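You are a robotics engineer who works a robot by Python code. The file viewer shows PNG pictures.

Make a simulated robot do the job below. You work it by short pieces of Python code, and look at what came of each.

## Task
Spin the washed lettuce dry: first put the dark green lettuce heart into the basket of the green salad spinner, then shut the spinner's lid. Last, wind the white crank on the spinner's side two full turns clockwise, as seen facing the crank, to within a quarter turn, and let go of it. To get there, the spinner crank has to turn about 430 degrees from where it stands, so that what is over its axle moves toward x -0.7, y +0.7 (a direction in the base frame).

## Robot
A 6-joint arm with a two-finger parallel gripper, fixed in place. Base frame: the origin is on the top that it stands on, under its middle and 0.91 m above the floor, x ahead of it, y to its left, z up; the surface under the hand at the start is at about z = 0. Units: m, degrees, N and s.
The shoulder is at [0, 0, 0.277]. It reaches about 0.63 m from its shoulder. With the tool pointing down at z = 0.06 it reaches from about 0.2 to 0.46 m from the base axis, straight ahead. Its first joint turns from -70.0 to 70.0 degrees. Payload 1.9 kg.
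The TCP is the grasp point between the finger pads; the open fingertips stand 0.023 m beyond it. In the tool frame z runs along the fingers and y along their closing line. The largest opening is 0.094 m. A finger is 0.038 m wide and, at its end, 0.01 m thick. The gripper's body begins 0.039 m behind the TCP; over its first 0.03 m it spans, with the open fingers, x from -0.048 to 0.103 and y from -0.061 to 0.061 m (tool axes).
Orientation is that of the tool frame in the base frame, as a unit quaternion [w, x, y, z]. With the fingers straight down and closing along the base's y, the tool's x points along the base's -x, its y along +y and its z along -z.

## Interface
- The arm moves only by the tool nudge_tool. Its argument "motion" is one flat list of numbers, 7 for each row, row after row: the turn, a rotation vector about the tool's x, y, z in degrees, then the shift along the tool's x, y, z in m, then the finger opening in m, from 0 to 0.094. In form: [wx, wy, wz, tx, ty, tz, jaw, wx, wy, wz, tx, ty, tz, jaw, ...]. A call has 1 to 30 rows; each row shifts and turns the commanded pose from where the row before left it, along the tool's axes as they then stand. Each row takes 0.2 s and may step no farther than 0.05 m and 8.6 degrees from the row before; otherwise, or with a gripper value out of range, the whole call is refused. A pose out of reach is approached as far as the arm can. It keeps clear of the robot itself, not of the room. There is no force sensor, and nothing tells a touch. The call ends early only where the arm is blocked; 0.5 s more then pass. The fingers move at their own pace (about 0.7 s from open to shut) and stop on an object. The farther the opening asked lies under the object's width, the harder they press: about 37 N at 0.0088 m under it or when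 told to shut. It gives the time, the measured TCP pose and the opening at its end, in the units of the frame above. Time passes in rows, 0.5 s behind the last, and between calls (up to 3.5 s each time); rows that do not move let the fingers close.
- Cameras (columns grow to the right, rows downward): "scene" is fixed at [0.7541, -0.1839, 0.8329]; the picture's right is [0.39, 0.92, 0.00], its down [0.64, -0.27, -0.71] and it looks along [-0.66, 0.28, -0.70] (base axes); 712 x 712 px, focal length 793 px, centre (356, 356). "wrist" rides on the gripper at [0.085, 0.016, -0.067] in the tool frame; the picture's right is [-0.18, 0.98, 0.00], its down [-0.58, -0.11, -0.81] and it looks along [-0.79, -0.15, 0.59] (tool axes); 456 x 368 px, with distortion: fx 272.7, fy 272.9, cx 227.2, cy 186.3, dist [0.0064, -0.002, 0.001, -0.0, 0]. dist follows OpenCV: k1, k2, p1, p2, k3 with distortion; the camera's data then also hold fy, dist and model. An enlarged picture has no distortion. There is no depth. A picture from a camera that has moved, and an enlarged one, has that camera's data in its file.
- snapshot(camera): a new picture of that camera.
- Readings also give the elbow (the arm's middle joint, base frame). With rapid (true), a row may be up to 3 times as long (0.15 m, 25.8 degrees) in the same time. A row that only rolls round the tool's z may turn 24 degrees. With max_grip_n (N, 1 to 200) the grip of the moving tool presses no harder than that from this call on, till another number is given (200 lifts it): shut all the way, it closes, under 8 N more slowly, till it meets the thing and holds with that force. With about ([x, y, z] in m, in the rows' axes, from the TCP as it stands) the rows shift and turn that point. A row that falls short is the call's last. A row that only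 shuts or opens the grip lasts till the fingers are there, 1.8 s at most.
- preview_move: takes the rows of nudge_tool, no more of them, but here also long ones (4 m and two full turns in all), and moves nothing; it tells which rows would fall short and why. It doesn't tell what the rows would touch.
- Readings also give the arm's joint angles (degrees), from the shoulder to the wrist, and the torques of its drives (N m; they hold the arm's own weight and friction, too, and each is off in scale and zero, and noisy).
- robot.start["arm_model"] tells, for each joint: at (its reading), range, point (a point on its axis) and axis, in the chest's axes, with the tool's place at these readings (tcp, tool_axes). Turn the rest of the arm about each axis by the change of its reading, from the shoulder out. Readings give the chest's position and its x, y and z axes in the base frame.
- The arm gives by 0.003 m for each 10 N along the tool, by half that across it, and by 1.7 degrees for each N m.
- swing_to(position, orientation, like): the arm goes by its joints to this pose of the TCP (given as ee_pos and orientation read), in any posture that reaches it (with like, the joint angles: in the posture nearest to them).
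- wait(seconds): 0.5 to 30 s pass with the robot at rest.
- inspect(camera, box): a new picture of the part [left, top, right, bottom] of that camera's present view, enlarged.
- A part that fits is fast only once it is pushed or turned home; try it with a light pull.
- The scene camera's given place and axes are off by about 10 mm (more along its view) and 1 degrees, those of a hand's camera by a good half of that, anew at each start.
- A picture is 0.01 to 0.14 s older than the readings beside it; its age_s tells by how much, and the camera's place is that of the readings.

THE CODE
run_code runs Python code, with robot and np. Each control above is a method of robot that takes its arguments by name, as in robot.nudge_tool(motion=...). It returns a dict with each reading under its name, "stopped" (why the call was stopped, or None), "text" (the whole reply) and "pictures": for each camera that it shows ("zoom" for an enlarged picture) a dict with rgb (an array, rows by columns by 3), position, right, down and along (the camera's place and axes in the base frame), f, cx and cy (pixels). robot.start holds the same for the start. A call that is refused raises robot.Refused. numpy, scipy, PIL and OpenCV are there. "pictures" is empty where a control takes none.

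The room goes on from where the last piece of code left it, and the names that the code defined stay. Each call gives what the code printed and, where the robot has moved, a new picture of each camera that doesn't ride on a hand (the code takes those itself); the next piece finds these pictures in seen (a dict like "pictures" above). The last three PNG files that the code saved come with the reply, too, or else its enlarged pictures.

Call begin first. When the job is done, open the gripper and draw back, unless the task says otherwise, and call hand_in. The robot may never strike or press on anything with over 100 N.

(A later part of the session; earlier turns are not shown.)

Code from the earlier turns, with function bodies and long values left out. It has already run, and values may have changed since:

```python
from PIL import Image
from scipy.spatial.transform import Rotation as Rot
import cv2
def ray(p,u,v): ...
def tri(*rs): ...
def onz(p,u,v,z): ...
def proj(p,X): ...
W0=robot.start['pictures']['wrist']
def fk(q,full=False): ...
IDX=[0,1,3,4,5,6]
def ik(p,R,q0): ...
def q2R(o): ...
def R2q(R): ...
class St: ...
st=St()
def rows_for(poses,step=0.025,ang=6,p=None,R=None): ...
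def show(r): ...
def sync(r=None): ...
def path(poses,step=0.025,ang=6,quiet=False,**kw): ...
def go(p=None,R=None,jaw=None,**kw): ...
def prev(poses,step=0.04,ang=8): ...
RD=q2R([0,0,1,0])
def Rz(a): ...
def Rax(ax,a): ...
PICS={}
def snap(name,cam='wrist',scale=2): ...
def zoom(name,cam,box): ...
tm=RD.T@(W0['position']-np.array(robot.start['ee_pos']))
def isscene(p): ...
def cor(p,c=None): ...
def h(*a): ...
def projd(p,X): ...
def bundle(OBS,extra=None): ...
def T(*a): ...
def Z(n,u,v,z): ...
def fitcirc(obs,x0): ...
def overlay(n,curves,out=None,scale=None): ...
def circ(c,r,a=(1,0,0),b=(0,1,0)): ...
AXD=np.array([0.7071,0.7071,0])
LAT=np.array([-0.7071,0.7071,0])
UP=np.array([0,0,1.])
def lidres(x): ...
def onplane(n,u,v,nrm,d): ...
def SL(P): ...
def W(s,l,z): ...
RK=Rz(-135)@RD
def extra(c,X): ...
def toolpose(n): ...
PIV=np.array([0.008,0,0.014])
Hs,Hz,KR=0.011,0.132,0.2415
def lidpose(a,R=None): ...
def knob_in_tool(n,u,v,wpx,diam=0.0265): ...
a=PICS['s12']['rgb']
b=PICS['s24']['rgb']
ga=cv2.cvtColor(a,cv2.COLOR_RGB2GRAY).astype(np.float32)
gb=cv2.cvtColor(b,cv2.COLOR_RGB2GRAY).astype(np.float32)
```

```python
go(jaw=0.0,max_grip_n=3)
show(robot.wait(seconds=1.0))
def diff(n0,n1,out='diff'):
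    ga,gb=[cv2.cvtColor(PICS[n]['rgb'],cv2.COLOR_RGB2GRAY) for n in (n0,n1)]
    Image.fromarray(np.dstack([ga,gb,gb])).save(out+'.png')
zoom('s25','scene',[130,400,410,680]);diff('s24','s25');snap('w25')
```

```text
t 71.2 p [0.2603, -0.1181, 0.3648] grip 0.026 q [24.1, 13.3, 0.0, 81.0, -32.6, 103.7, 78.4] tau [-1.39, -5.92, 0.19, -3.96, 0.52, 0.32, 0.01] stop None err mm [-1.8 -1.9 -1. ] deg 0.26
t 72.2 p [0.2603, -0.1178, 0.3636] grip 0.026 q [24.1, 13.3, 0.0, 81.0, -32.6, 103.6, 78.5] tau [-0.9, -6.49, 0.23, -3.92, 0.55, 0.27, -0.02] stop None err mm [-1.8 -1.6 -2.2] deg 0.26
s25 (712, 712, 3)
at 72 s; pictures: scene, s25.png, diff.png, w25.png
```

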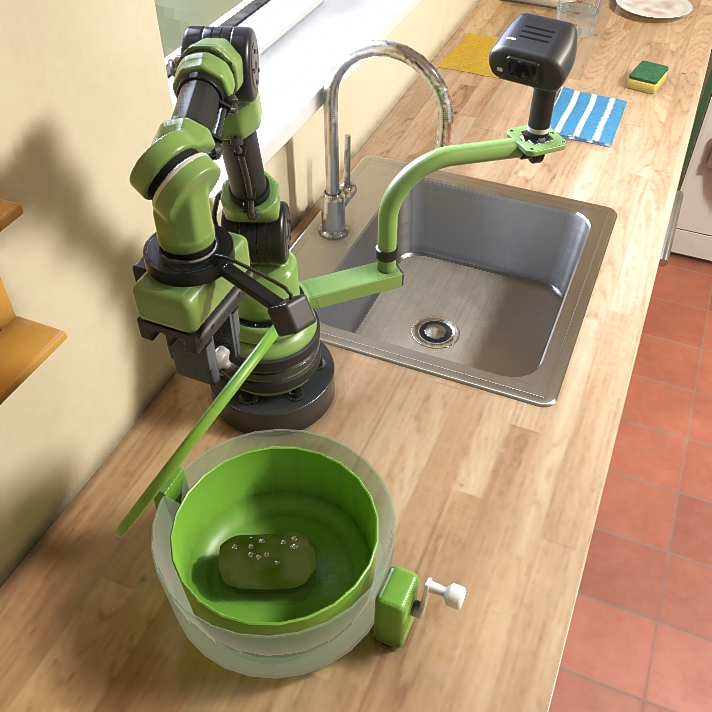

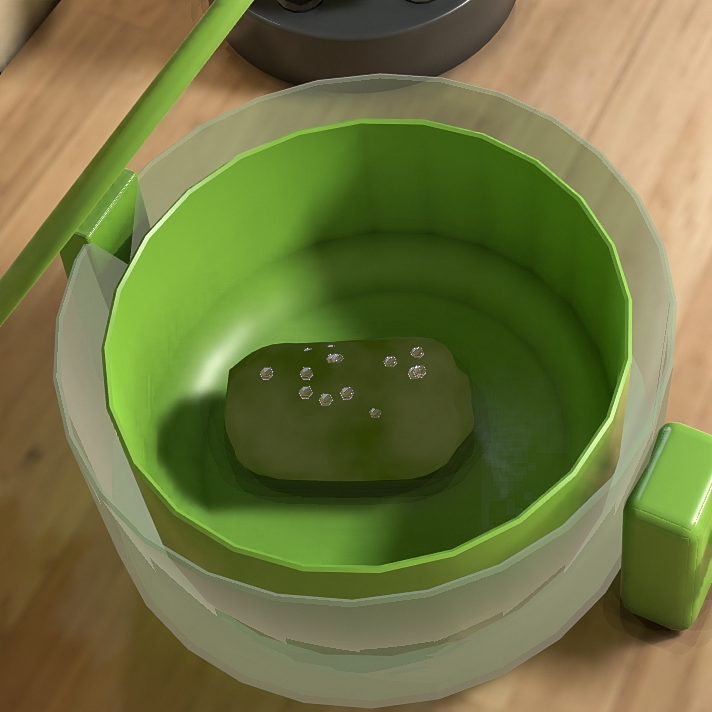

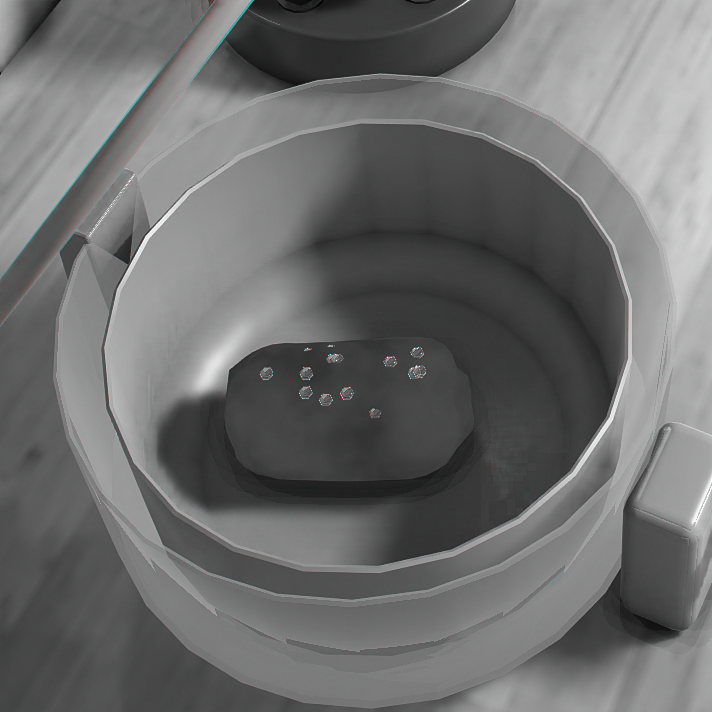

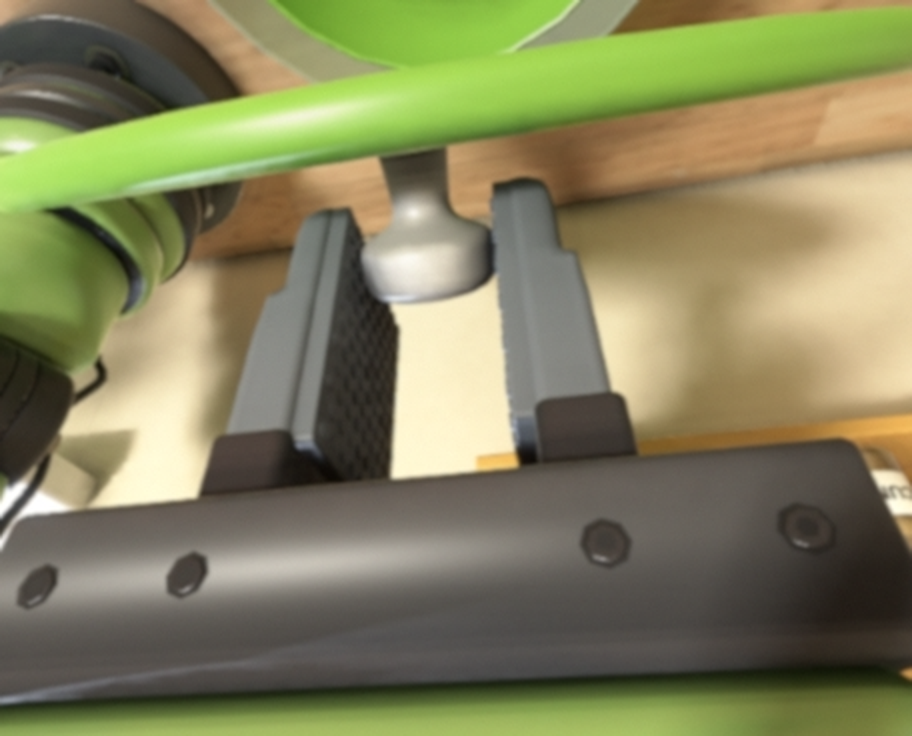

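```python
def jac(q):
    p,R=fk(q);J=np.zeros((6,6))
    for c,i in enumerate(IDX):
        d=np.array(q,float);d[i]+=0.01;p2,R2=fk(d);e=np.radians(0.01)
        J[:3,c]=(p2-p)/e;J[3:,c]=Rot.from_matrix(R2@R.T).as_rotvec()/e
    return J
FREE=[([-1.0,-6.4,0,84.6,-45.3,127.3,-44.3],[-0.39,-2.68,0.19,-2.82,0.06,0.06,-0.01]),
([-17.9,1.5,0,86.6,-36.9,112.5,-33.9],[-0.61,-3.36,0.2,-3.17,0.13,-0.03,-0.05]),
([-18.6,18.8,0,106.1,-17.7,64.7,-13.9],[0.03,-5.02,0.23,-2.44,0.13,-0.03,0.03]),
([-26.1,38.3,0,80.5,-20.0,72.0,26.1],[0.08,-7.61,0.21,-2.86,0.12,-0.01,-0.06]),
([-26.1,49.6,0,57.9,-25.0,86.4,70.9],[-0.4,-7.97,0.23,-3.38,0.05,0.1,0.01]),
([-24.8,56.7,0,49.2,-25.9,88.5,111.8],[-0.41,-8.36,0.23,-3.27,0.06,0.06,0.02]),
([-15.7,62.6,0,42.0,-26.5,89.7,111.2],[0.08,-9.01,0.25,-3.19,-0.04,0.04,-0.05]),
([-26.9,56.6,0,60.8,-20.8,73.7,119.4],[-0.55,-8.97,0.21,-2.76,0.14,-0.01,-0.06]),
([-26.8,65.0,0,63.1,-16.6,60.7,123.6],[-0.26,-8.38,0.23,-2.97,0.08,-0.06,0.02]),
([-27.0,74.3,0,59.9,-14.3,53.4,125.5],[-0.22,-9.0,0.16,-2.5,0.03,-0.02,-0.01]),
([18.6,41.7,0,110.1,-8.5,32.6,85.8],[-0.34,-7.13,0.23,-2.15,-0.04,0.09,-0.06]),
([18.3,25.9,0,103.8,-15.8,58.7,78.6],[-0.56,-6.32,0.21,-2.8,-0.04,0.12,-0.05]),
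([15.4,21.9,0,86.4,-24.9,85.1,80.1],[-0.36,-6.18,0.2,-3.33,-0.02,0.12,0.02]),
([18.9,25.2,0,40.1,-64.0,152.4,42.1],[-0.5,-6.35,0.28,-2.28,0.15,-0.03,0.02]),
([27.4,11.8,0,60.1,-52.3,138.1,5.2],[-0.14,-4.96,0.22,-2.53,0.02,0.08,-0.07]),
([35.5,0.3,0,87.8,-36.6,112.1,-27.2],[-0.27,-3.55,0.21,-2.98,0.04,0.06,-0.02]),
([46.3,9.4,0,79.9,-35.8,110.8,52.7],[-0.3,-4.51,0.22,-3.08,0.06,0.05,-0.03])]
def feats(q):
    p,R,pts=fk(q,True);rad=np.array([np.cos(np.radians(-q[0])),np.sin(np.radians(-q[0])),0])
    return np.array([1,pts[3]@rad,(pts[5]-pts[3])@rad])
Fm=np.array([feats(q) for q,t in FREE]);Tm=np.array([t for q,t in FREE])[:,IDX]
GC=np.zeros((3,6));GC[0]=Tm.mean(0)
GC[:,1]=np.linalg.lstsq(Fm,Tm[:,1],rcond=None)[0];GC[[0,2],2]=np.linalg.lstsq(Fm[:,[0,2]],Tm[:,2],rcond=None)[0]
SG=np.maximum((Tm-Fm@GC).std(0),0.04);print(GC,SG)
def force(r):
    q=r['joint angles'];dt=np.array(r['joint torques'])[IDX]-feats(q)@GC
    J=jac(q)[:3];F=np.linalg.lstsq(J.T/SG[:,None],-dt/SG,rcond=None)[0];return SL(F)  # force on the hand (s,l,z)
r=robot.wait(seconds=0.5);print(force(r))
rad=W(np.cos(np.radians(65)),0,np.sin(np.radians(65)))
for k in range(2):
    go(st.p-0.0018*rad);r=robot.wait(seconds=0.5);print(force(r),SL(np.array(r['ee_pos'])))
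zoom('s26','scene',[130,400,410,680]);diff('s25','s26');snap('w26')
```

```text
[[ -0.3012  -1.7719  -0.3534   0.0547   0.0347  -0.0206]
 [  0.     -25.0025   0.       0.       0.       0.    ]
 [  0.      -5.6253 -13.5194   0.       0.       0.    ]] [0.2078 0.2657 0.2211 0.0629 0.0567 0.04  ]
[-2.5041 -1.2239 -4.9332]
t 73.3 p [0.2601, -0.1181, 0.3637] grip 0.026 q [24.3, 13.2, 0.0, 81.1, -32.3, 103.5, 78.3] tau [0.62, -5.5, 0.27, -3.29, -0.2, -0.11, -0.11] stop None err mm [-1.4 -1.3 -0.4] deg 0.21
[2.216  1.4609 0.3402] [ 0.1001 -0.2674  0.3638]
t 74.4 p [0.2596, -0.1186, 0.3631] grip 0.0258 q [24.4, 13.0, 0.0, 81.4, -32.1, 103.1, 78.2] tau [0.86, -4.31, 0.13, -1.38, -0.36, 0.08, 0.03] stop None err mm [-1.4 -1.3  0.6] deg 0.29
[ 3.3973 -1.957   4.6613] [ 0.0995 -0.2674  0.3629]
s26 (712, 712, 3)
at 75 s; pictures: scene, s26.png, diff.png, w26.png
```

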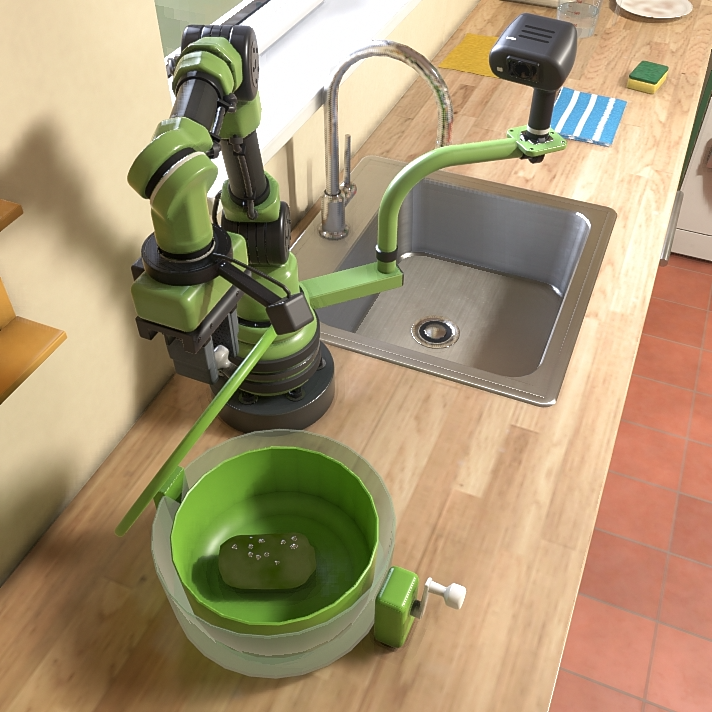

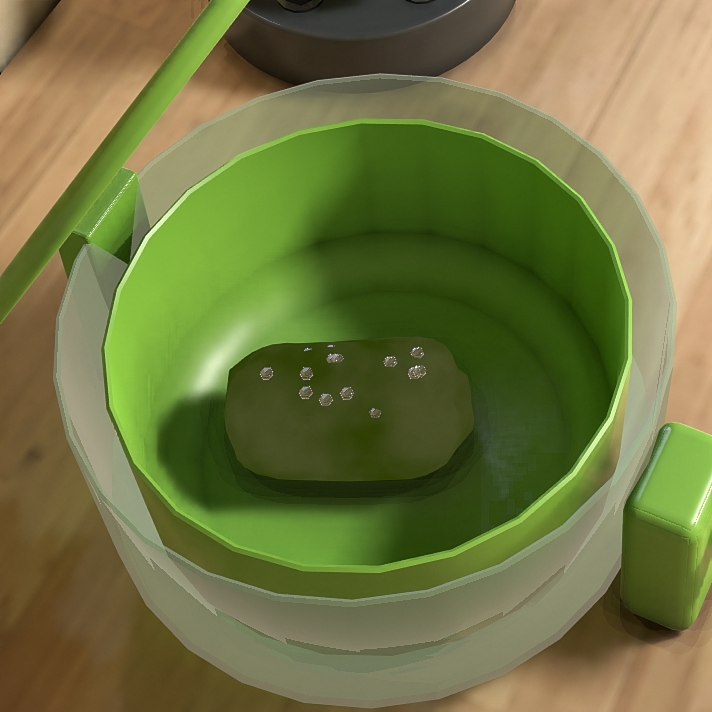

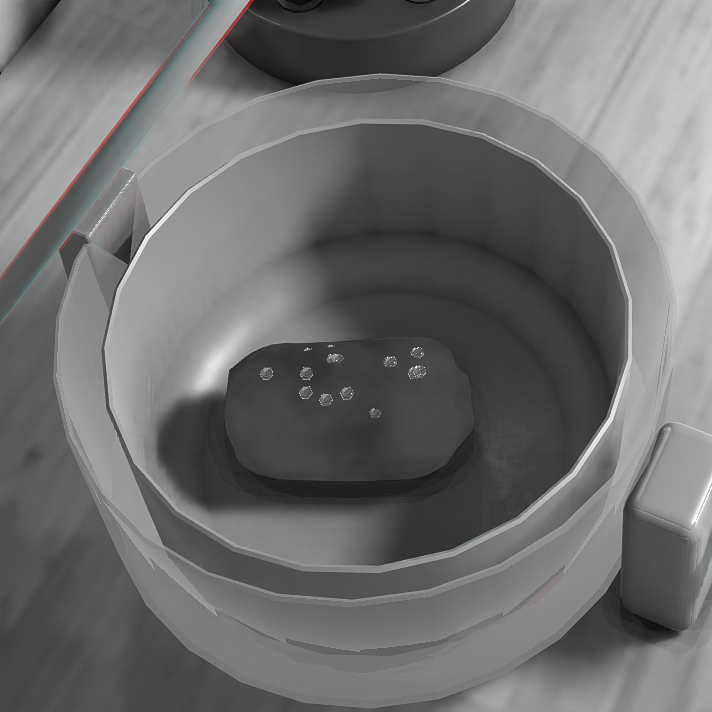

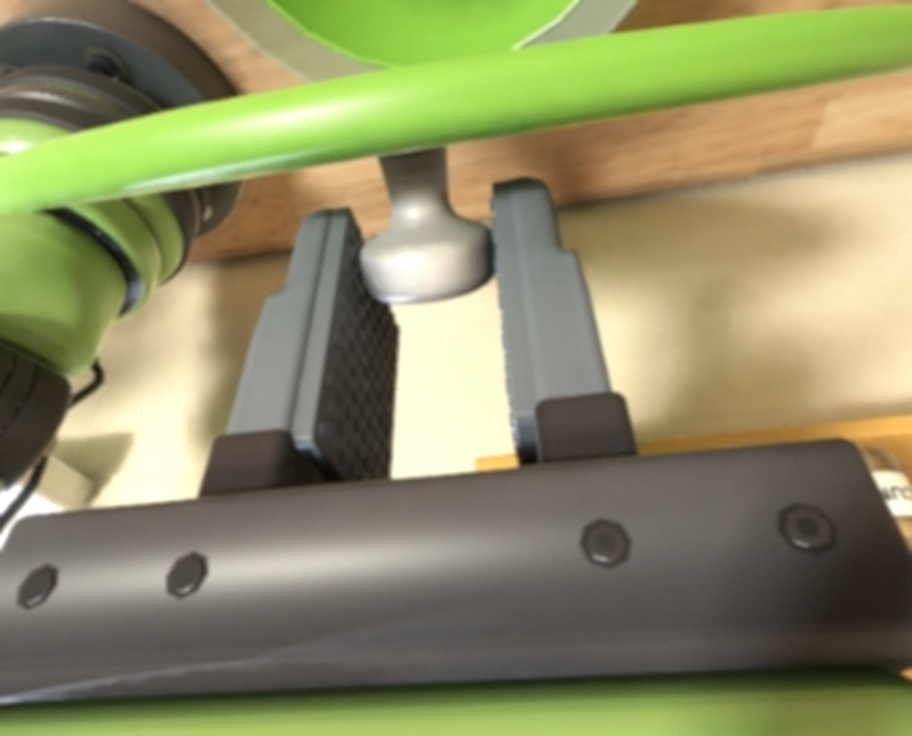

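```python
dr=-0.0017;slope=-0.0002;ang=60.5
def lidp(a,dr):
    t=np.radians(a+5);return (W(Hs+(KR+dr)*np.cos(t),-0.2675,Hz+(KR+dr)*np.sin(t))-RK@PIV,RK,0.0)
def lidstep(da,n=4):
    global dr,ang
    r=path([lidp(ang-da*(k+1)/n,dr+slope*(k+1)/n*da/5) for k in range(n)],quiet=True,max_grip_n=4)
    ang-=da;dr+=slope*da/5
    r=robot.wait(seconds=0.5);F=force(r);t=np.radians(ang+5)
    Fr=F[0]*np.cos(t)+F[2]*np.sin(t);Ft=-F[0]*np.sin(t)+F[2]*np.cos(t)
    print(round(ang,1),'dr',round(dr*1e3,1),'Fr %.1f Ft %.1f Fl %.1f'%(Fr,Ft,F[1]),'grip',r['grip_width'],SL(np.array(r['ee_pos'])))
    return Fr,Ft,F[1]
for i in range(6):
    Fr,Ft,Fl=lidstep(5);dr+=np.clip(Fr*0.00022,-0.0015,0.0015)
    if abs(Fr)>12 or abs(Ft)>10: break
snap('w27');zoom('s27','scene',[130,400,410,680])
```

```text
55.5 dr -1.9 Fr -4.7 Ft 0.6 Fl -1.2 grip 0.0256 [ 0.1203 -0.2674  0.3536]
50.5 dr -3.1 Fr 1.4 Ft 1.0 Fl -4.6 grip 0.0256 [ 0.1366 -0.2674  0.3427]
45.5 dr -3.0 Fr 1.1 Ft 0.2 Fl 3.4 grip 0.0256 [ 0.1528 -0.2681  0.3294]
40.5 dr -3.0 Fr -2.6 Ft 0.6 Fl -1.8 grip 0.0256 [ 0.1686 -0.2684  0.3161]
35.5 dr -3.8 Fr 2.5 Ft 0.4 Fl -2.2 grip 0.0256 [ 0.184  -0.2663  0.302 ]
30.5 dr -3.4 Fr -3.4 Ft -0.2 Fl 1.0 grip 0.0256 [ 0.1972 -0.2662  0.2841]
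s27 (712, 712, 3)
at 86 s; pictures: scene, w27.png, s27.png
```

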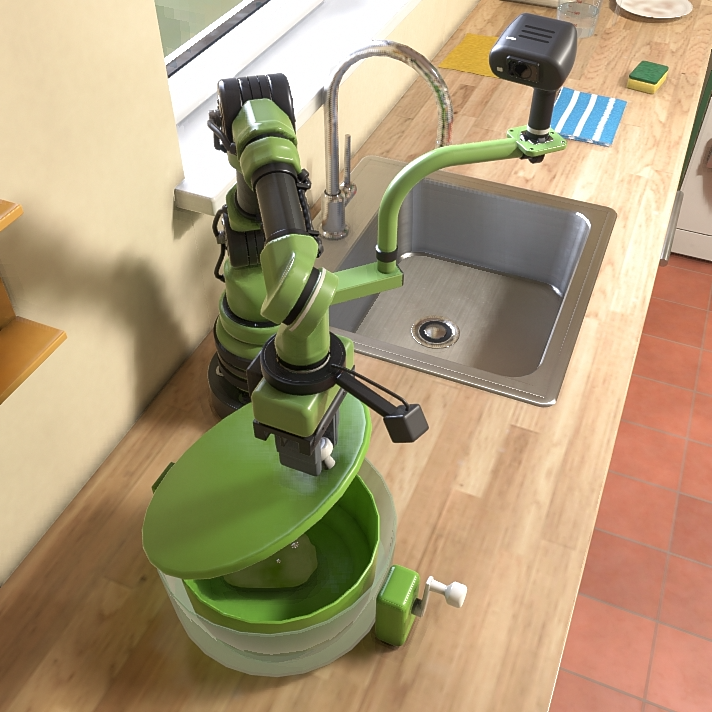

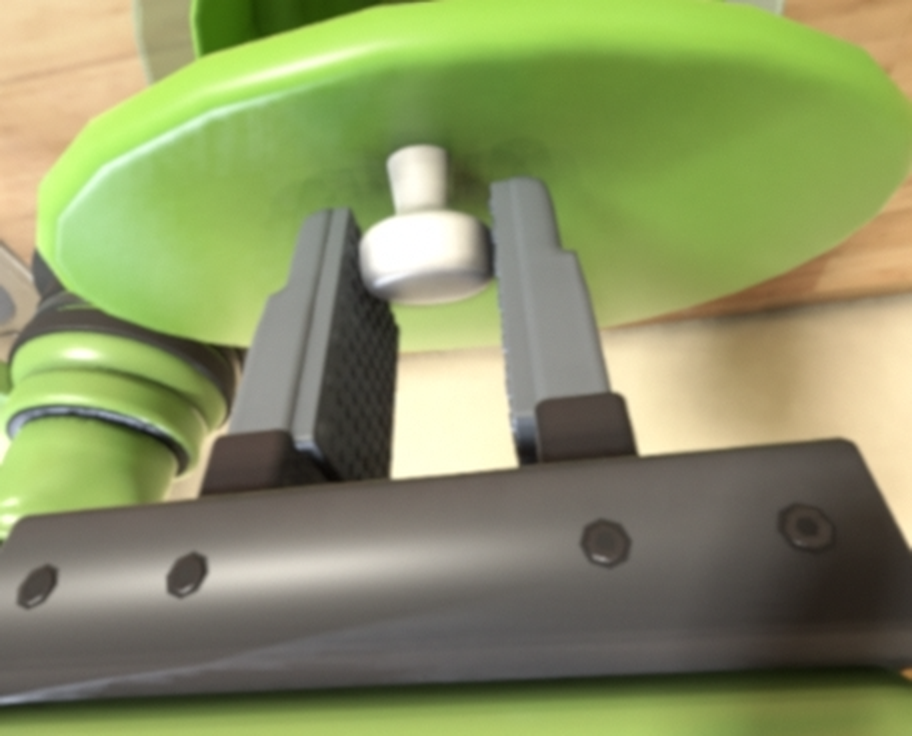

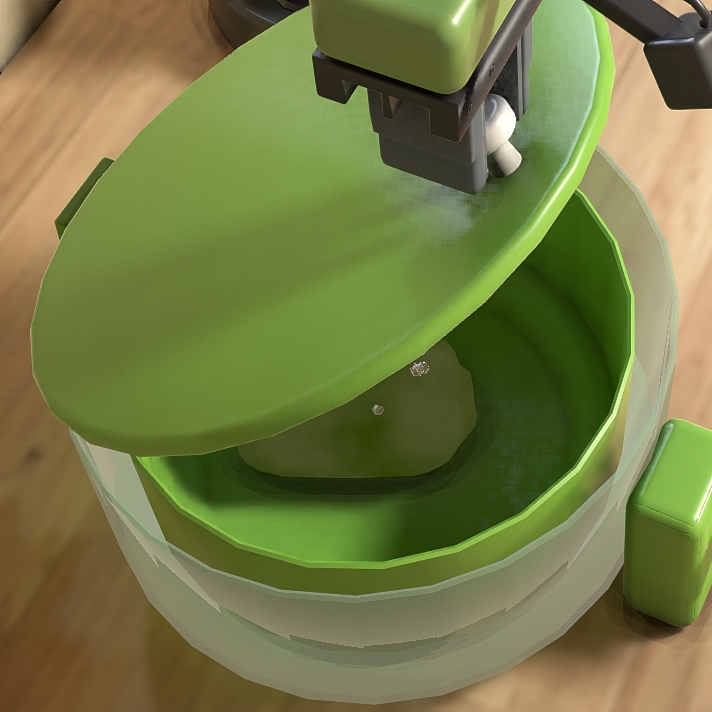

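```python
for da in [5,5,5,5,4,3,2,1,1,1,1]:
    Fr,Ft,Fl=lidstep(da,n=max(1,da-1));dr+=np.clip(Fr*0.0002,-0.001,0.001)
    if abs(Fr)>12 or Ft>3.5: break
snap('w28');zoom('s28','scene',[130,400,410,680])
```

```text
25.5 dr -4.4 Fr 3.0 Ft -0.0 Fl 0.7 grip 0.0256 [ 0.2057 -0.2675  0.2664]
20.5 dr -4.0 Fr 1.9 Ft 0.5 Fl -2.1 grip 0.0256 [ 0.2166 -0.2675  0.2485]
15.5 dr -3.8 Fr 0.6 Ft -0.0 Fl -2.6 grip 0.0256 [ 0.2254 -0.2685  0.2282]
10.5 dr -3.9 Fr 0.5 Ft -0.5 Fl 0.0 grip 0.0256 [ 0.2313 -0.2678  0.21  ]
6.5 dr -3.9 Fr 1.7 Ft 0.5 Fl -2.0 grip 0.0256 [ 0.2348 -0.2683  0.1945]
3.5 dr -3.7 Fr 0.2 Ft -0.0 Fl -0.4 grip 0.0256 [ 0.2361 -0.2668  0.1809]
1.5 dr -3.7 Fr -5.0 Ft 0.5 Fl -0.3 grip 0.0256 [ 0.2389 -0.2683  0.1716]
0.5 dr -4.8 Fr -0.5 Ft 0.4 Fl 2.6 grip 0.0256 [ 0.2387 -0.2683  0.1687]
-0.5 dr -4.9 Fr 0.4 Ft 5.1 Fl 0.5 grip 0.0256 [ 0.2391 -0.267   0.1668]
s28 (712, 712, 3)
at 99 s; pictures: scene, w28.png, s28.png
```

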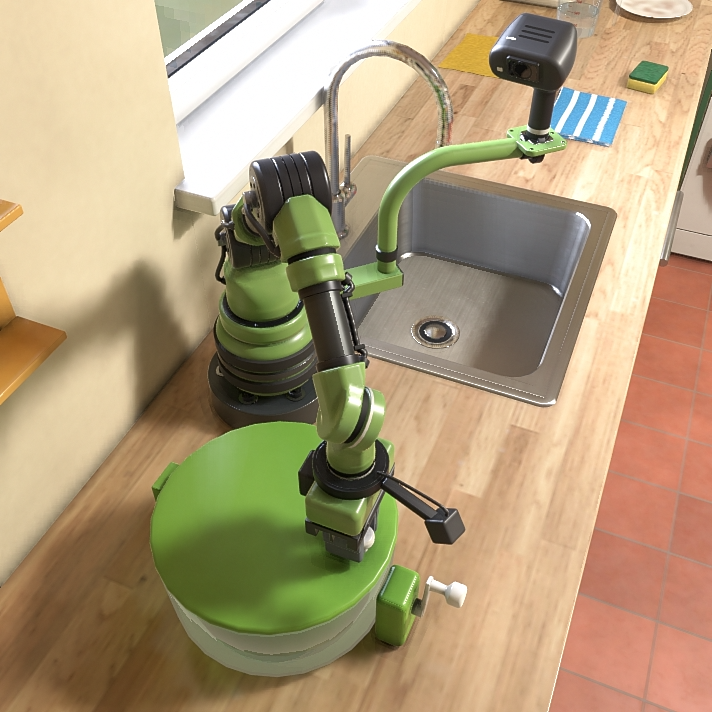

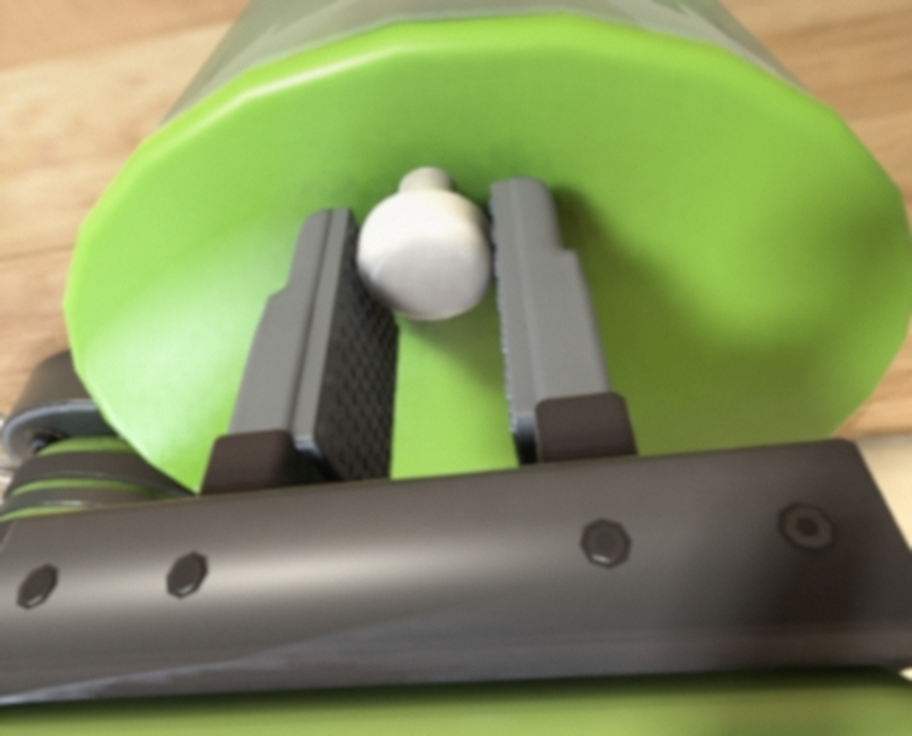

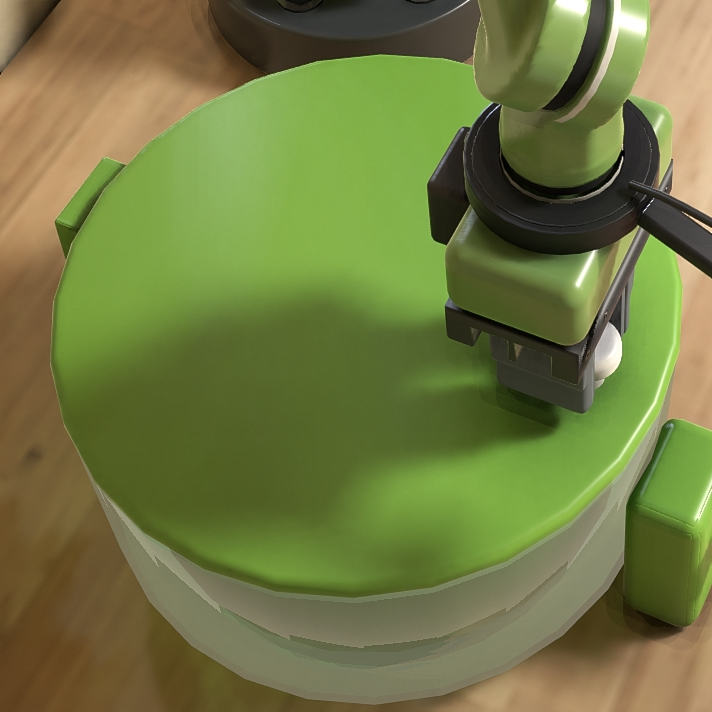

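```python
go(jaw=0.06);robot.wait(seconds=0.5)
go(st.p+[0,0,0.05],step=0.015)
def look(n,p,R,tgt,half=60,jaw=0.094,**kw):
    go(p,R,jaw=jaw,**kw);robot.wait(seconds=0.6);snap(n)
    u=projd(cor(PICS[n]),tgt);x0=np.clip(u[0]-half,0,456-2*half);y0=np.clip(u[1]-half*0.8,0,368-1.6*half)
    z=robot.inspect(camera='wrist',box=[int(x0),int(y0),int(x0+2*half),int(y0+1.6*half)])['pictures']['zoom'];PICS[n+'z']=z
    im=Image.fromarray(z['rgb']);im.resize((im.width*2,im.height*2),Image.LANCZOS).save(n+'z.png')
    import os;os.remove(n+'.png')
CK=W(0.335,-0.265,0.08)
go(W(0.33,-0.2,0.22),Rz(-90)@RD,jaw=0.094)
look('c1',W(0.325,-0.205,0.165),Rz(-45)@RD,CK,half=50)
zoom('sc1','scene',[365,550,485,670])
```

```text
t 99.8 p [0.3591, -0.0214, 0.1637] grip 0.0598 q [3.6, 42.8, 0.0, 89.6, -14.6, 55.5, 116.5] tau [-0.2, -7.43, 0.21, -2.33, 0.02, 0.02, 0.04] stop None err mm [ 1.1 -1.1 -0.9] deg 0.18
t 101.7 p [0.3579, -0.0216, 0.2176] grip 0.0598 q [3.5, 36.5, 0.0, 85.1, -18.7, 68.5, 112.5] tau [-0.22, -7.33, 0.31, -3.14, -0.05, 0.11, -0.06] stop None err mm [-0.1 -1.3  3. ] deg 0.18
t 103.9 p [0.373, 0.0916, 0.2199] grip 0.0939 q [-13.7, 42.3, 0.0, 73.1, -21.6, 76.1, 82.7] tau [-0.82, -7.31, 0.28, -3.21, -0.04, 0.11, -0.06] stop None err mm [-1.8 -0.3 -0.1] deg 0.54
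t 106.1 p [0.3731, 0.0844, 0.1663] grip 0.0939 q [-12.7, 47.3, 0.0, 79.3, -16.9, 62.4, 40.9] tau [-0.83, -7.34, 0.26, -2.57, 0.1, -0.03, -0.05] stop None err mm [-1.7 -0.5  1.3] deg 0.03
sc1 (712, 712, 3)
at 107 s; pictures: scene, c1z.png, sc1.png
```

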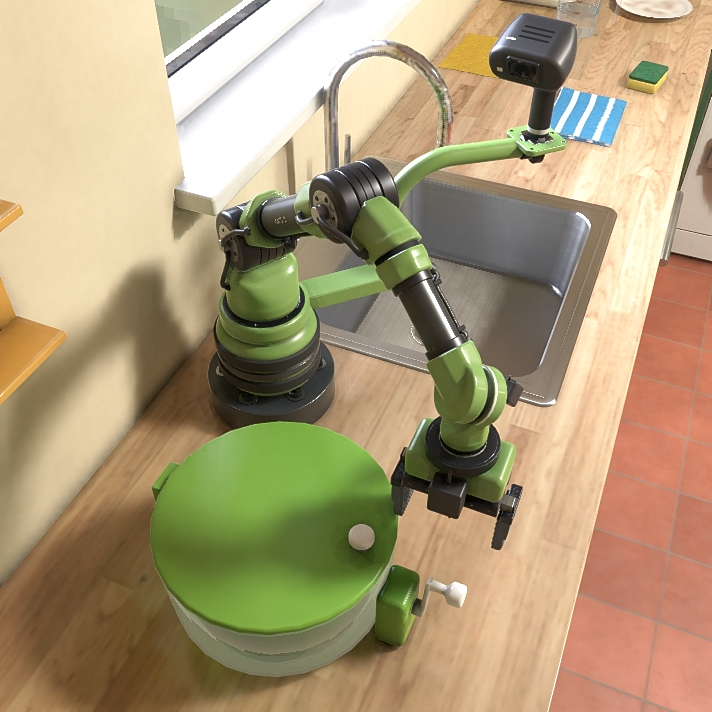

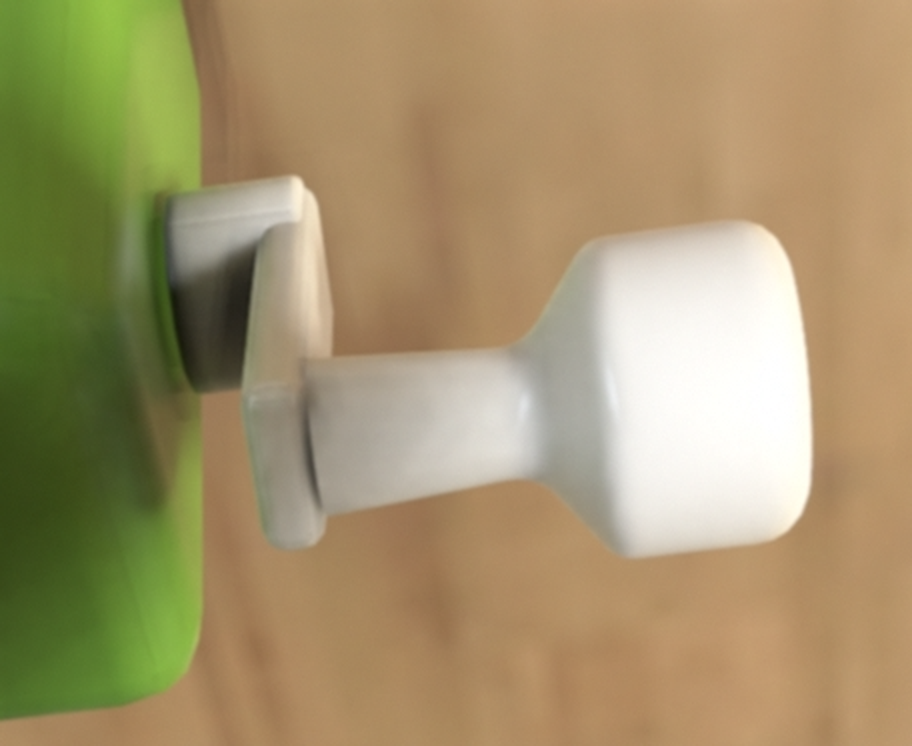

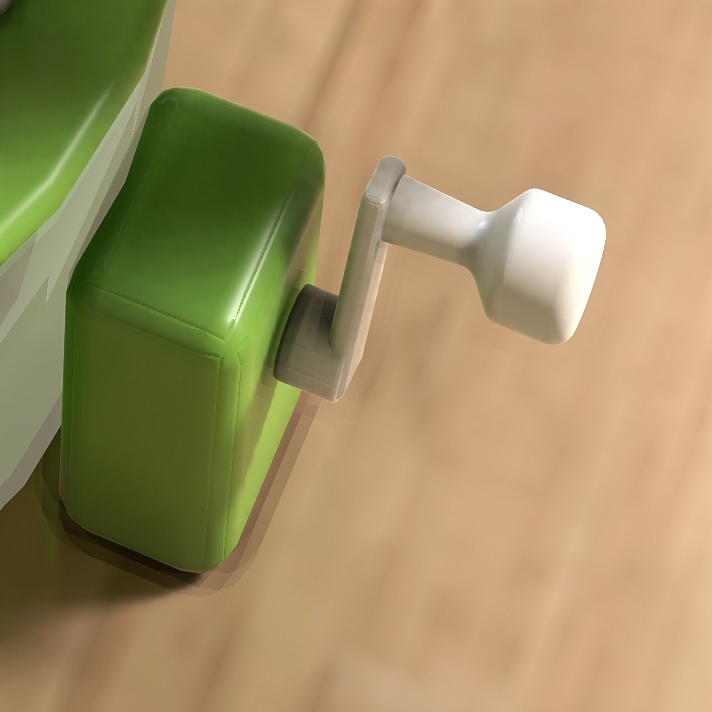

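```python
RC=Rz(-135)@RD
def Rc(t,o=0): return Rax(AXD,-t)@Rax(LAT,o)@RC   # t: wrist leans toward +LAT ; o: wrist leans outward
print(SL(-Rc(30)[:,2]),SL(-Rc(0,20)[:,2]))
q=st.last['joint angles']
for p,R in [(W(0.37,-0.22,0.165),Rz(-90)@RD),(W(0.385,-0.215,0.14),Rc(25)),(W(0.385,-0.23,0.10),Rc(40))]:
    q,e=ik(p,R,q);print(q,e)
look('c2',W(0.37,-0.22,0.165),Rz(-90)@RD,CK,half=50)
look('c3',W(0.385,-0.215,0.14),Rc(25),CK,half=50)
```

```text
[-0.     0.5    0.866] [0.342  0.     0.9397]
[-14.266   59.4067   0.      53.1549 -22.6806  79.7428  81.5978] 1.736149234921619e-10
[-24.43    58.6905   0.      67.1449 -46.8244  57.6851 163.7985] 1.5915577188788262e-13
[-26.6286  69.9694   0.      58.5486 -63.2549  63.5426 172.    ] 0.12520927181256744
t 108.8 p [0.4166, 0.1049, 0.1647] grip 0.0939 q [-14.2, 59.6, 0.0, 53.1, -22.8, 80.1, 81.4] tau [-0.1, -8.61, 0.19, -3.27, 0.07, 0.04, 0.01] stop None err mm [-0.6 -1.2 -0.3] deg 0.36
t 111.8 p [0.424, 0.12, 0.1389] grip 0.0939 q [-24.5, 58.9, 0.0, 67.0, -47.1, 57.8, 164.1] tau [-0.58, -8.42, 0.21, -2.72, -0.38, -0.08, 0.05] stop None err mm [-0.3 -0.2 -1.1] deg 0.26
at 112 s; pictures: scene, c2z.png, c3z.png
```

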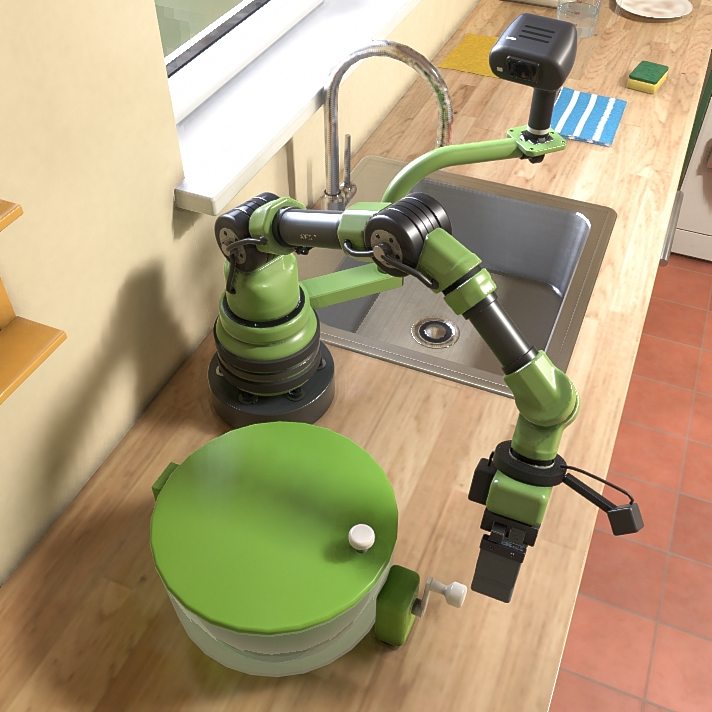

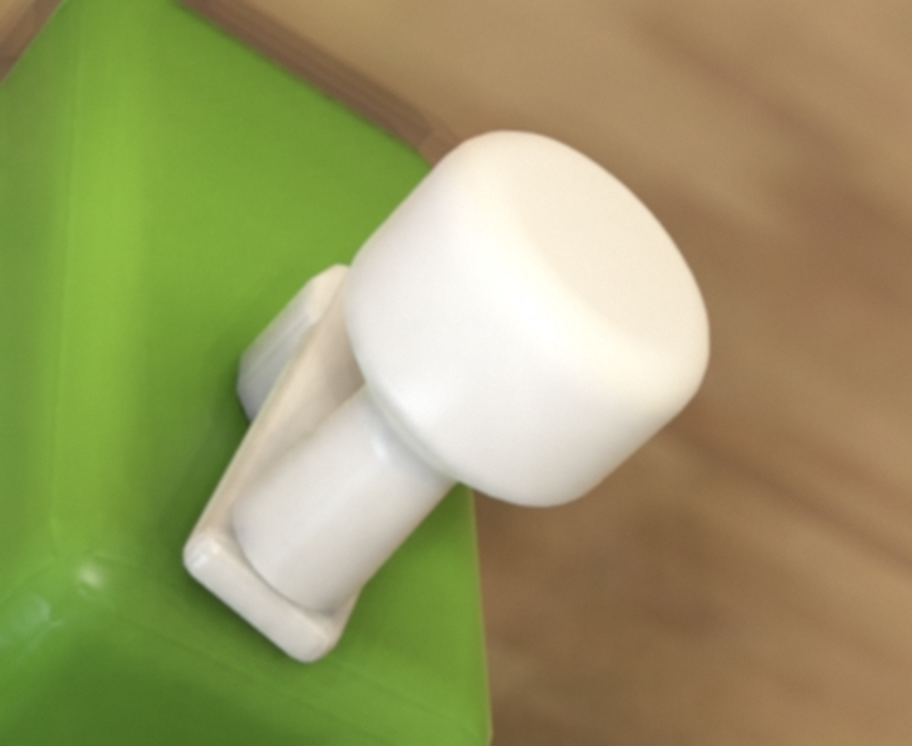

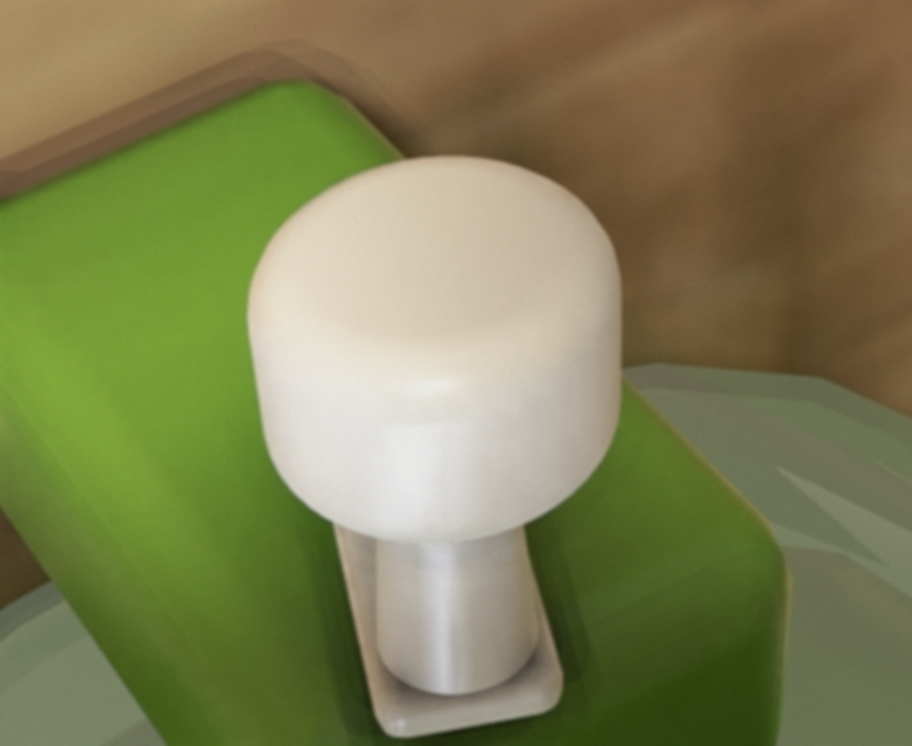

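```python
Kc,e=T(('c1z',*h(705,388)),('c2z',*h(528,318)),('c3z',*h(436,349)),('sc1',543,266));print('head',SL(Kc),e)
Kb,e=T(('c1z',*h(315,436)),('c2z',*h(297,557)),('c3z',*h(458,643)),('sc1',395,210));print('base',SL(Kb),e)
Hb,e=T(('c1z',*h(180,294)),('sc1',291,332));print('hub inner',SL(Hb),e)
Ho,e=T(('c1z',*h(316,276)),('sc1',349,352));print('hub outer',SL(Ho),e)
d=Kc-Kb;print('axis',np.degrees(np.arctan2(d[1],d[0])),d)
v=SL(Kb-Ho);print('radius',np.hypot(v[1],v[2]),'angle',np.degrees(np.arctan2(v[1],v[2])))
for n,w in [('c1z',322),('c3z',370)]:
    p=cor(PICS[n]);print('diam',w/2/p['f']*((Kc-p['position'])@p['along']))
p=cor(PICS['sc1'])
for uv in [(232,345),(310,145),(222,570),(85,285)]: print(SL(onplane('sc1',*uv,AXD,Hb@AXD)))
for a,b in [((232,320),(282,205)),((78,293),(218,355))]:
    d=Z('sc1',*b,0.095)-Z('sc1',*a,0.095);print(np.degrees(np.arctan2(d[1],d[0])))
```

```text
head [ 0.3523 -0.2565  0.0942] [0.0011, 0.0006, 0.0007, 0.0008]
base [ 0.324  -0.2563  0.0942] [0.0002, 0.0009, 0.0007, 0.0006]
hub inner [ 0.3113 -0.2683  0.0609] [0.0, 0.0]
hub outer [ 0.3228 -0.2682  0.0615] [0.0006, 0.0006]
axis 44.59793954840055 [0.0202 0.0199 0.    ]
radius 0.03485296463670933 angle 20.022108562537433
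diam 0.024030397774425775
diam 0.024429929275534706
[ 0.3113 -0.3065  0.1238]
[ 0.3113 -0.2695  0.1281]
[ 0.3113 -0.2991  0.0269]
[ 0.3113 -0.3808  0.272 ]
133.93736507296333
42.21803659432709
at 112 s; pictures: none, as the robot has not moved
```

```python
yawc=44.2
AC=np.array([np.cos(np.radians(yawc)),np.sin(np.radians(yawc)),0]);LC=np.cross(UP,AC)
CR=0.035;th0=20.0
def rdir(th): return LC*np.sin(np.radians(th))+UP*np.cos(np.radians(th))
C0=Kc-CR*rdir(th0);print(SL(C0))
RC=Rz(yawc-180)@RD
def Rc(t,o=0): return Rax(AC,-t)@Rax(LC,o)@RC
PV=np.array([-0.0125,0,0.011])
def cpose(th,t,jaw=0.0,C=None,r=None):
    R=Rc(t);return ((C0 if C is None else C)+(CR if r is None else r)*rdir(th)-R@PV,R,jaw)
for t in [0,5,10,15,20,25,30]:
    q=np.array(st.last['joint angles']);Q=[];E=[]
    for th in range(0,360,30):
        p,R,_=cpose(th,t);q,e=ik(p,R,q);Q.append(q);E.append(e)
    Q=np.array(Q);print(t,np.round(Q.min(0)),np.round(Q.max(0)),round(max(E),4))
```

```text
[ 0.3521 -0.2684  0.0613]
0 [-12.  70.   0.  12. -30.  65. 113.] [ -5.  93.   0.  52. -18.  99. 130.] 0.0668
5 [-14.  68.   0.   2. -37.  58. 111.] [ -7.  92.   0.  58. -21. 105. 138.] 0.0344
10 [-16.  66.   0.  30. -30.  52. 127.] [ -8.  83.   0.  62. -26.  73. 146.] 0.0
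15 [-18.  64.   0.  41. -33.  47. 137.] [-10.  80.   0.  66. -32.  63. 156.] 0.0
20 [-20.  63.   0.  48. -42.  44. 146.] [-11.  78.   0.  69. -38.  57. 166.] 0.0
25 [-21.  63.   0.  53. -49.  44. 156.] [-13.  77.   0.  72. -45.  52. 172.] 0.0318
30 [-23.  64.   0.  57. -55.  47. 167.] [-15.  77.   0.  70. -52.  51. 172.] 0.0957
at 112 s; pictures: none, as the robot has not moved
```

```python
TT=17
p,R,_=cpose(th0,TT)
go(p-0.04*R[:,2],R,jaw=0.05,step=0.015)
go(p,R,step=0.008)
r=robot.wait(seconds=0.8);show(r);print(force(r))
snap('c4');zoom('sc4','scene',[365,500,535,670])
print(toolpose('c4')[1].T@(Kc-toolpose('c4')[0]))
```

```text
t 113.6 p [0.4274, 0.0885, 0.1437] grip 0.0782 q [-17.2, 57.4, 0.0, 66.4, -35.1, 58.2, 149.3] tau [-0.54, -9.19, 0.15, -2.65, -0.26, -0.19, 0.02] stop None err mm [-1.6  1.3  0.7] deg 0.46
t 115.5 p [0.4365, 0.078, 0.1035] grip 0.051 q [-15.8, 64.1, 0.0, 63.7, -35.2, 53.6, 151.3] tau [-0.26, -8.64, 0.35, -2.93, -0.27, -0.03, -0.05] stop None err mm [-0.7 -0.8 -1.2] deg 0.14
t 116.3 p [0.4368, 0.078, 0.1035] grip 0.051 q [-15.8, 64.2, 0.0, 63.5, -35.2, 53.8, 151.2] tau [-0.33, -9.07, 0.19, -2.77, -0.16, -0.09, -0.02] stop None err mm [-0.4 -0.8 -1.2] deg 0.12
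[-0.3716  0.9962 -0.2719]
sc4 (712, 712, 3)
[-0.0108  0.005   0.0106]
at 116 s; pictures: scene, c4.png, sc4.png
```

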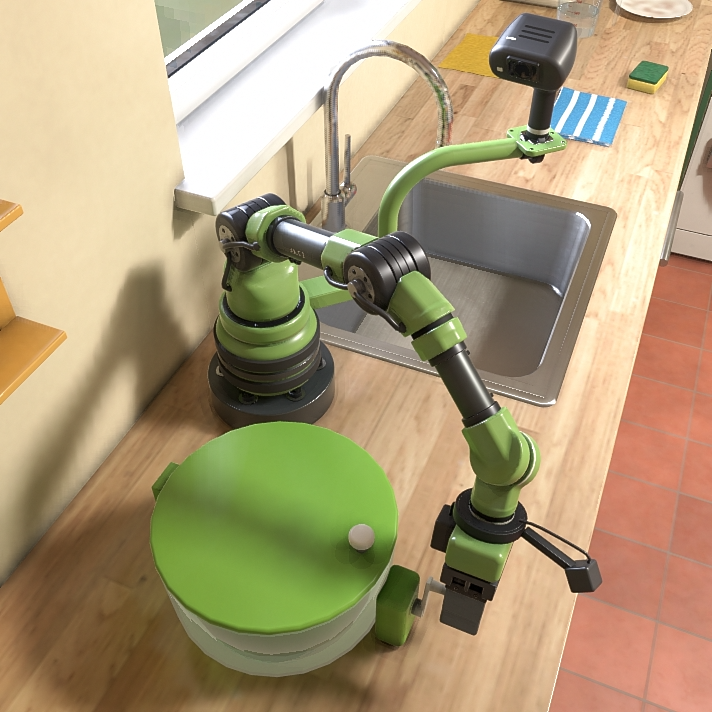

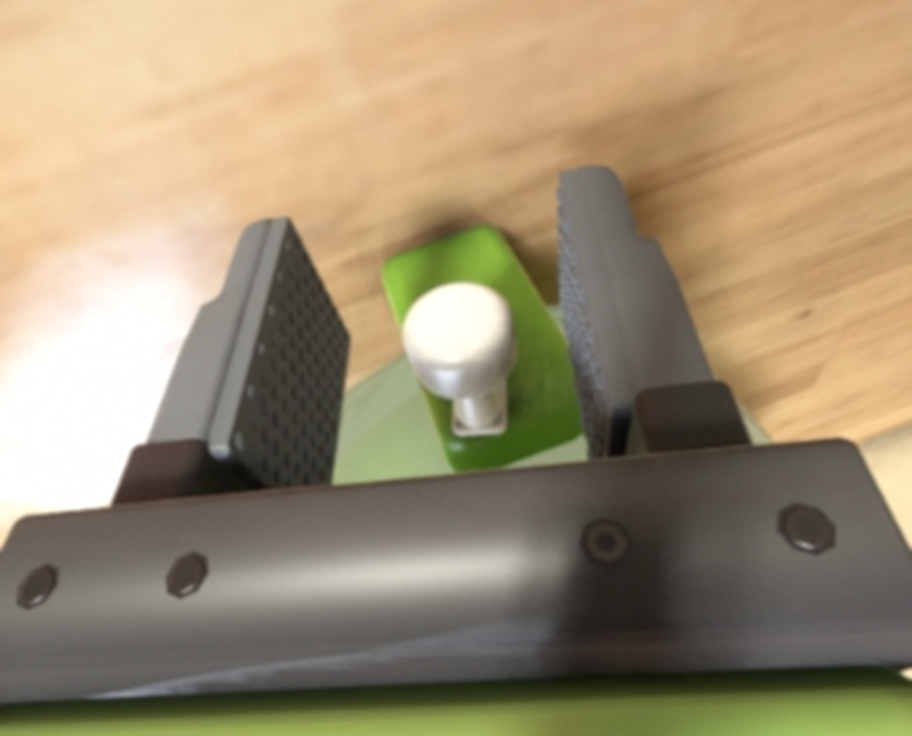

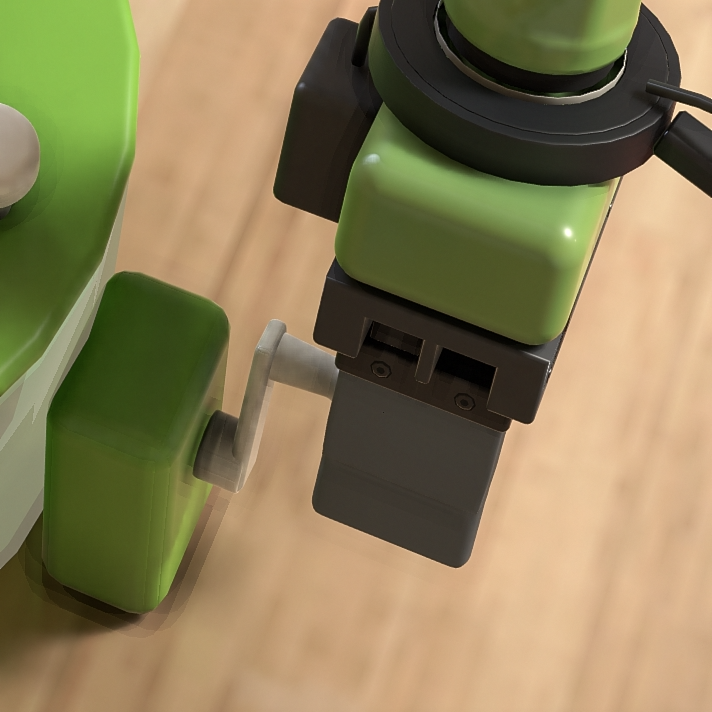

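```python
print(tm)
r=robot.wait(seconds=0.5);snap('c5');print(r['ee_pos'],toolpose('c5')[0],toolpose('c4')[0],st.p,fk(r['joint angles'])[0])
Rr=q2R(r['orientation']);print(Rr.T@(PICS['c5']['position']-np.array(r['ee_pos'])))
print(knob_in_tool('c4',460,341,112,0.0245))
p=cor(W0)
for y in (-0.002,0,0.002): print(projd(p,np.array(robot.start['ee_pos'])+RD@np.array([-0.0125,y,0.011]))*2)
print(projd(cor(PICS['c5']),Kc)*2)
```

```text
[ 0.0855  0.0178 -0.067 ]
[0.4368, 0.078, 0.1035] [0.4328 0.081  0.1029] [0.4328 0.081  0.1029] [0.4372 0.0788 0.1047] [0.4355 0.0785 0.103 ]
[ 0.0848  0.0127 -0.0678]
(array([-0.0105,  0.0033,  0.0097]), array([ 0.3527, -0.2546,  0.0946]))
[438.1702 345.5258]
[446.9345 344.4007]
[455.7348 343.2712]
[467.7757 338.0658]
at 117 s; pictures: scene, c5.png
```

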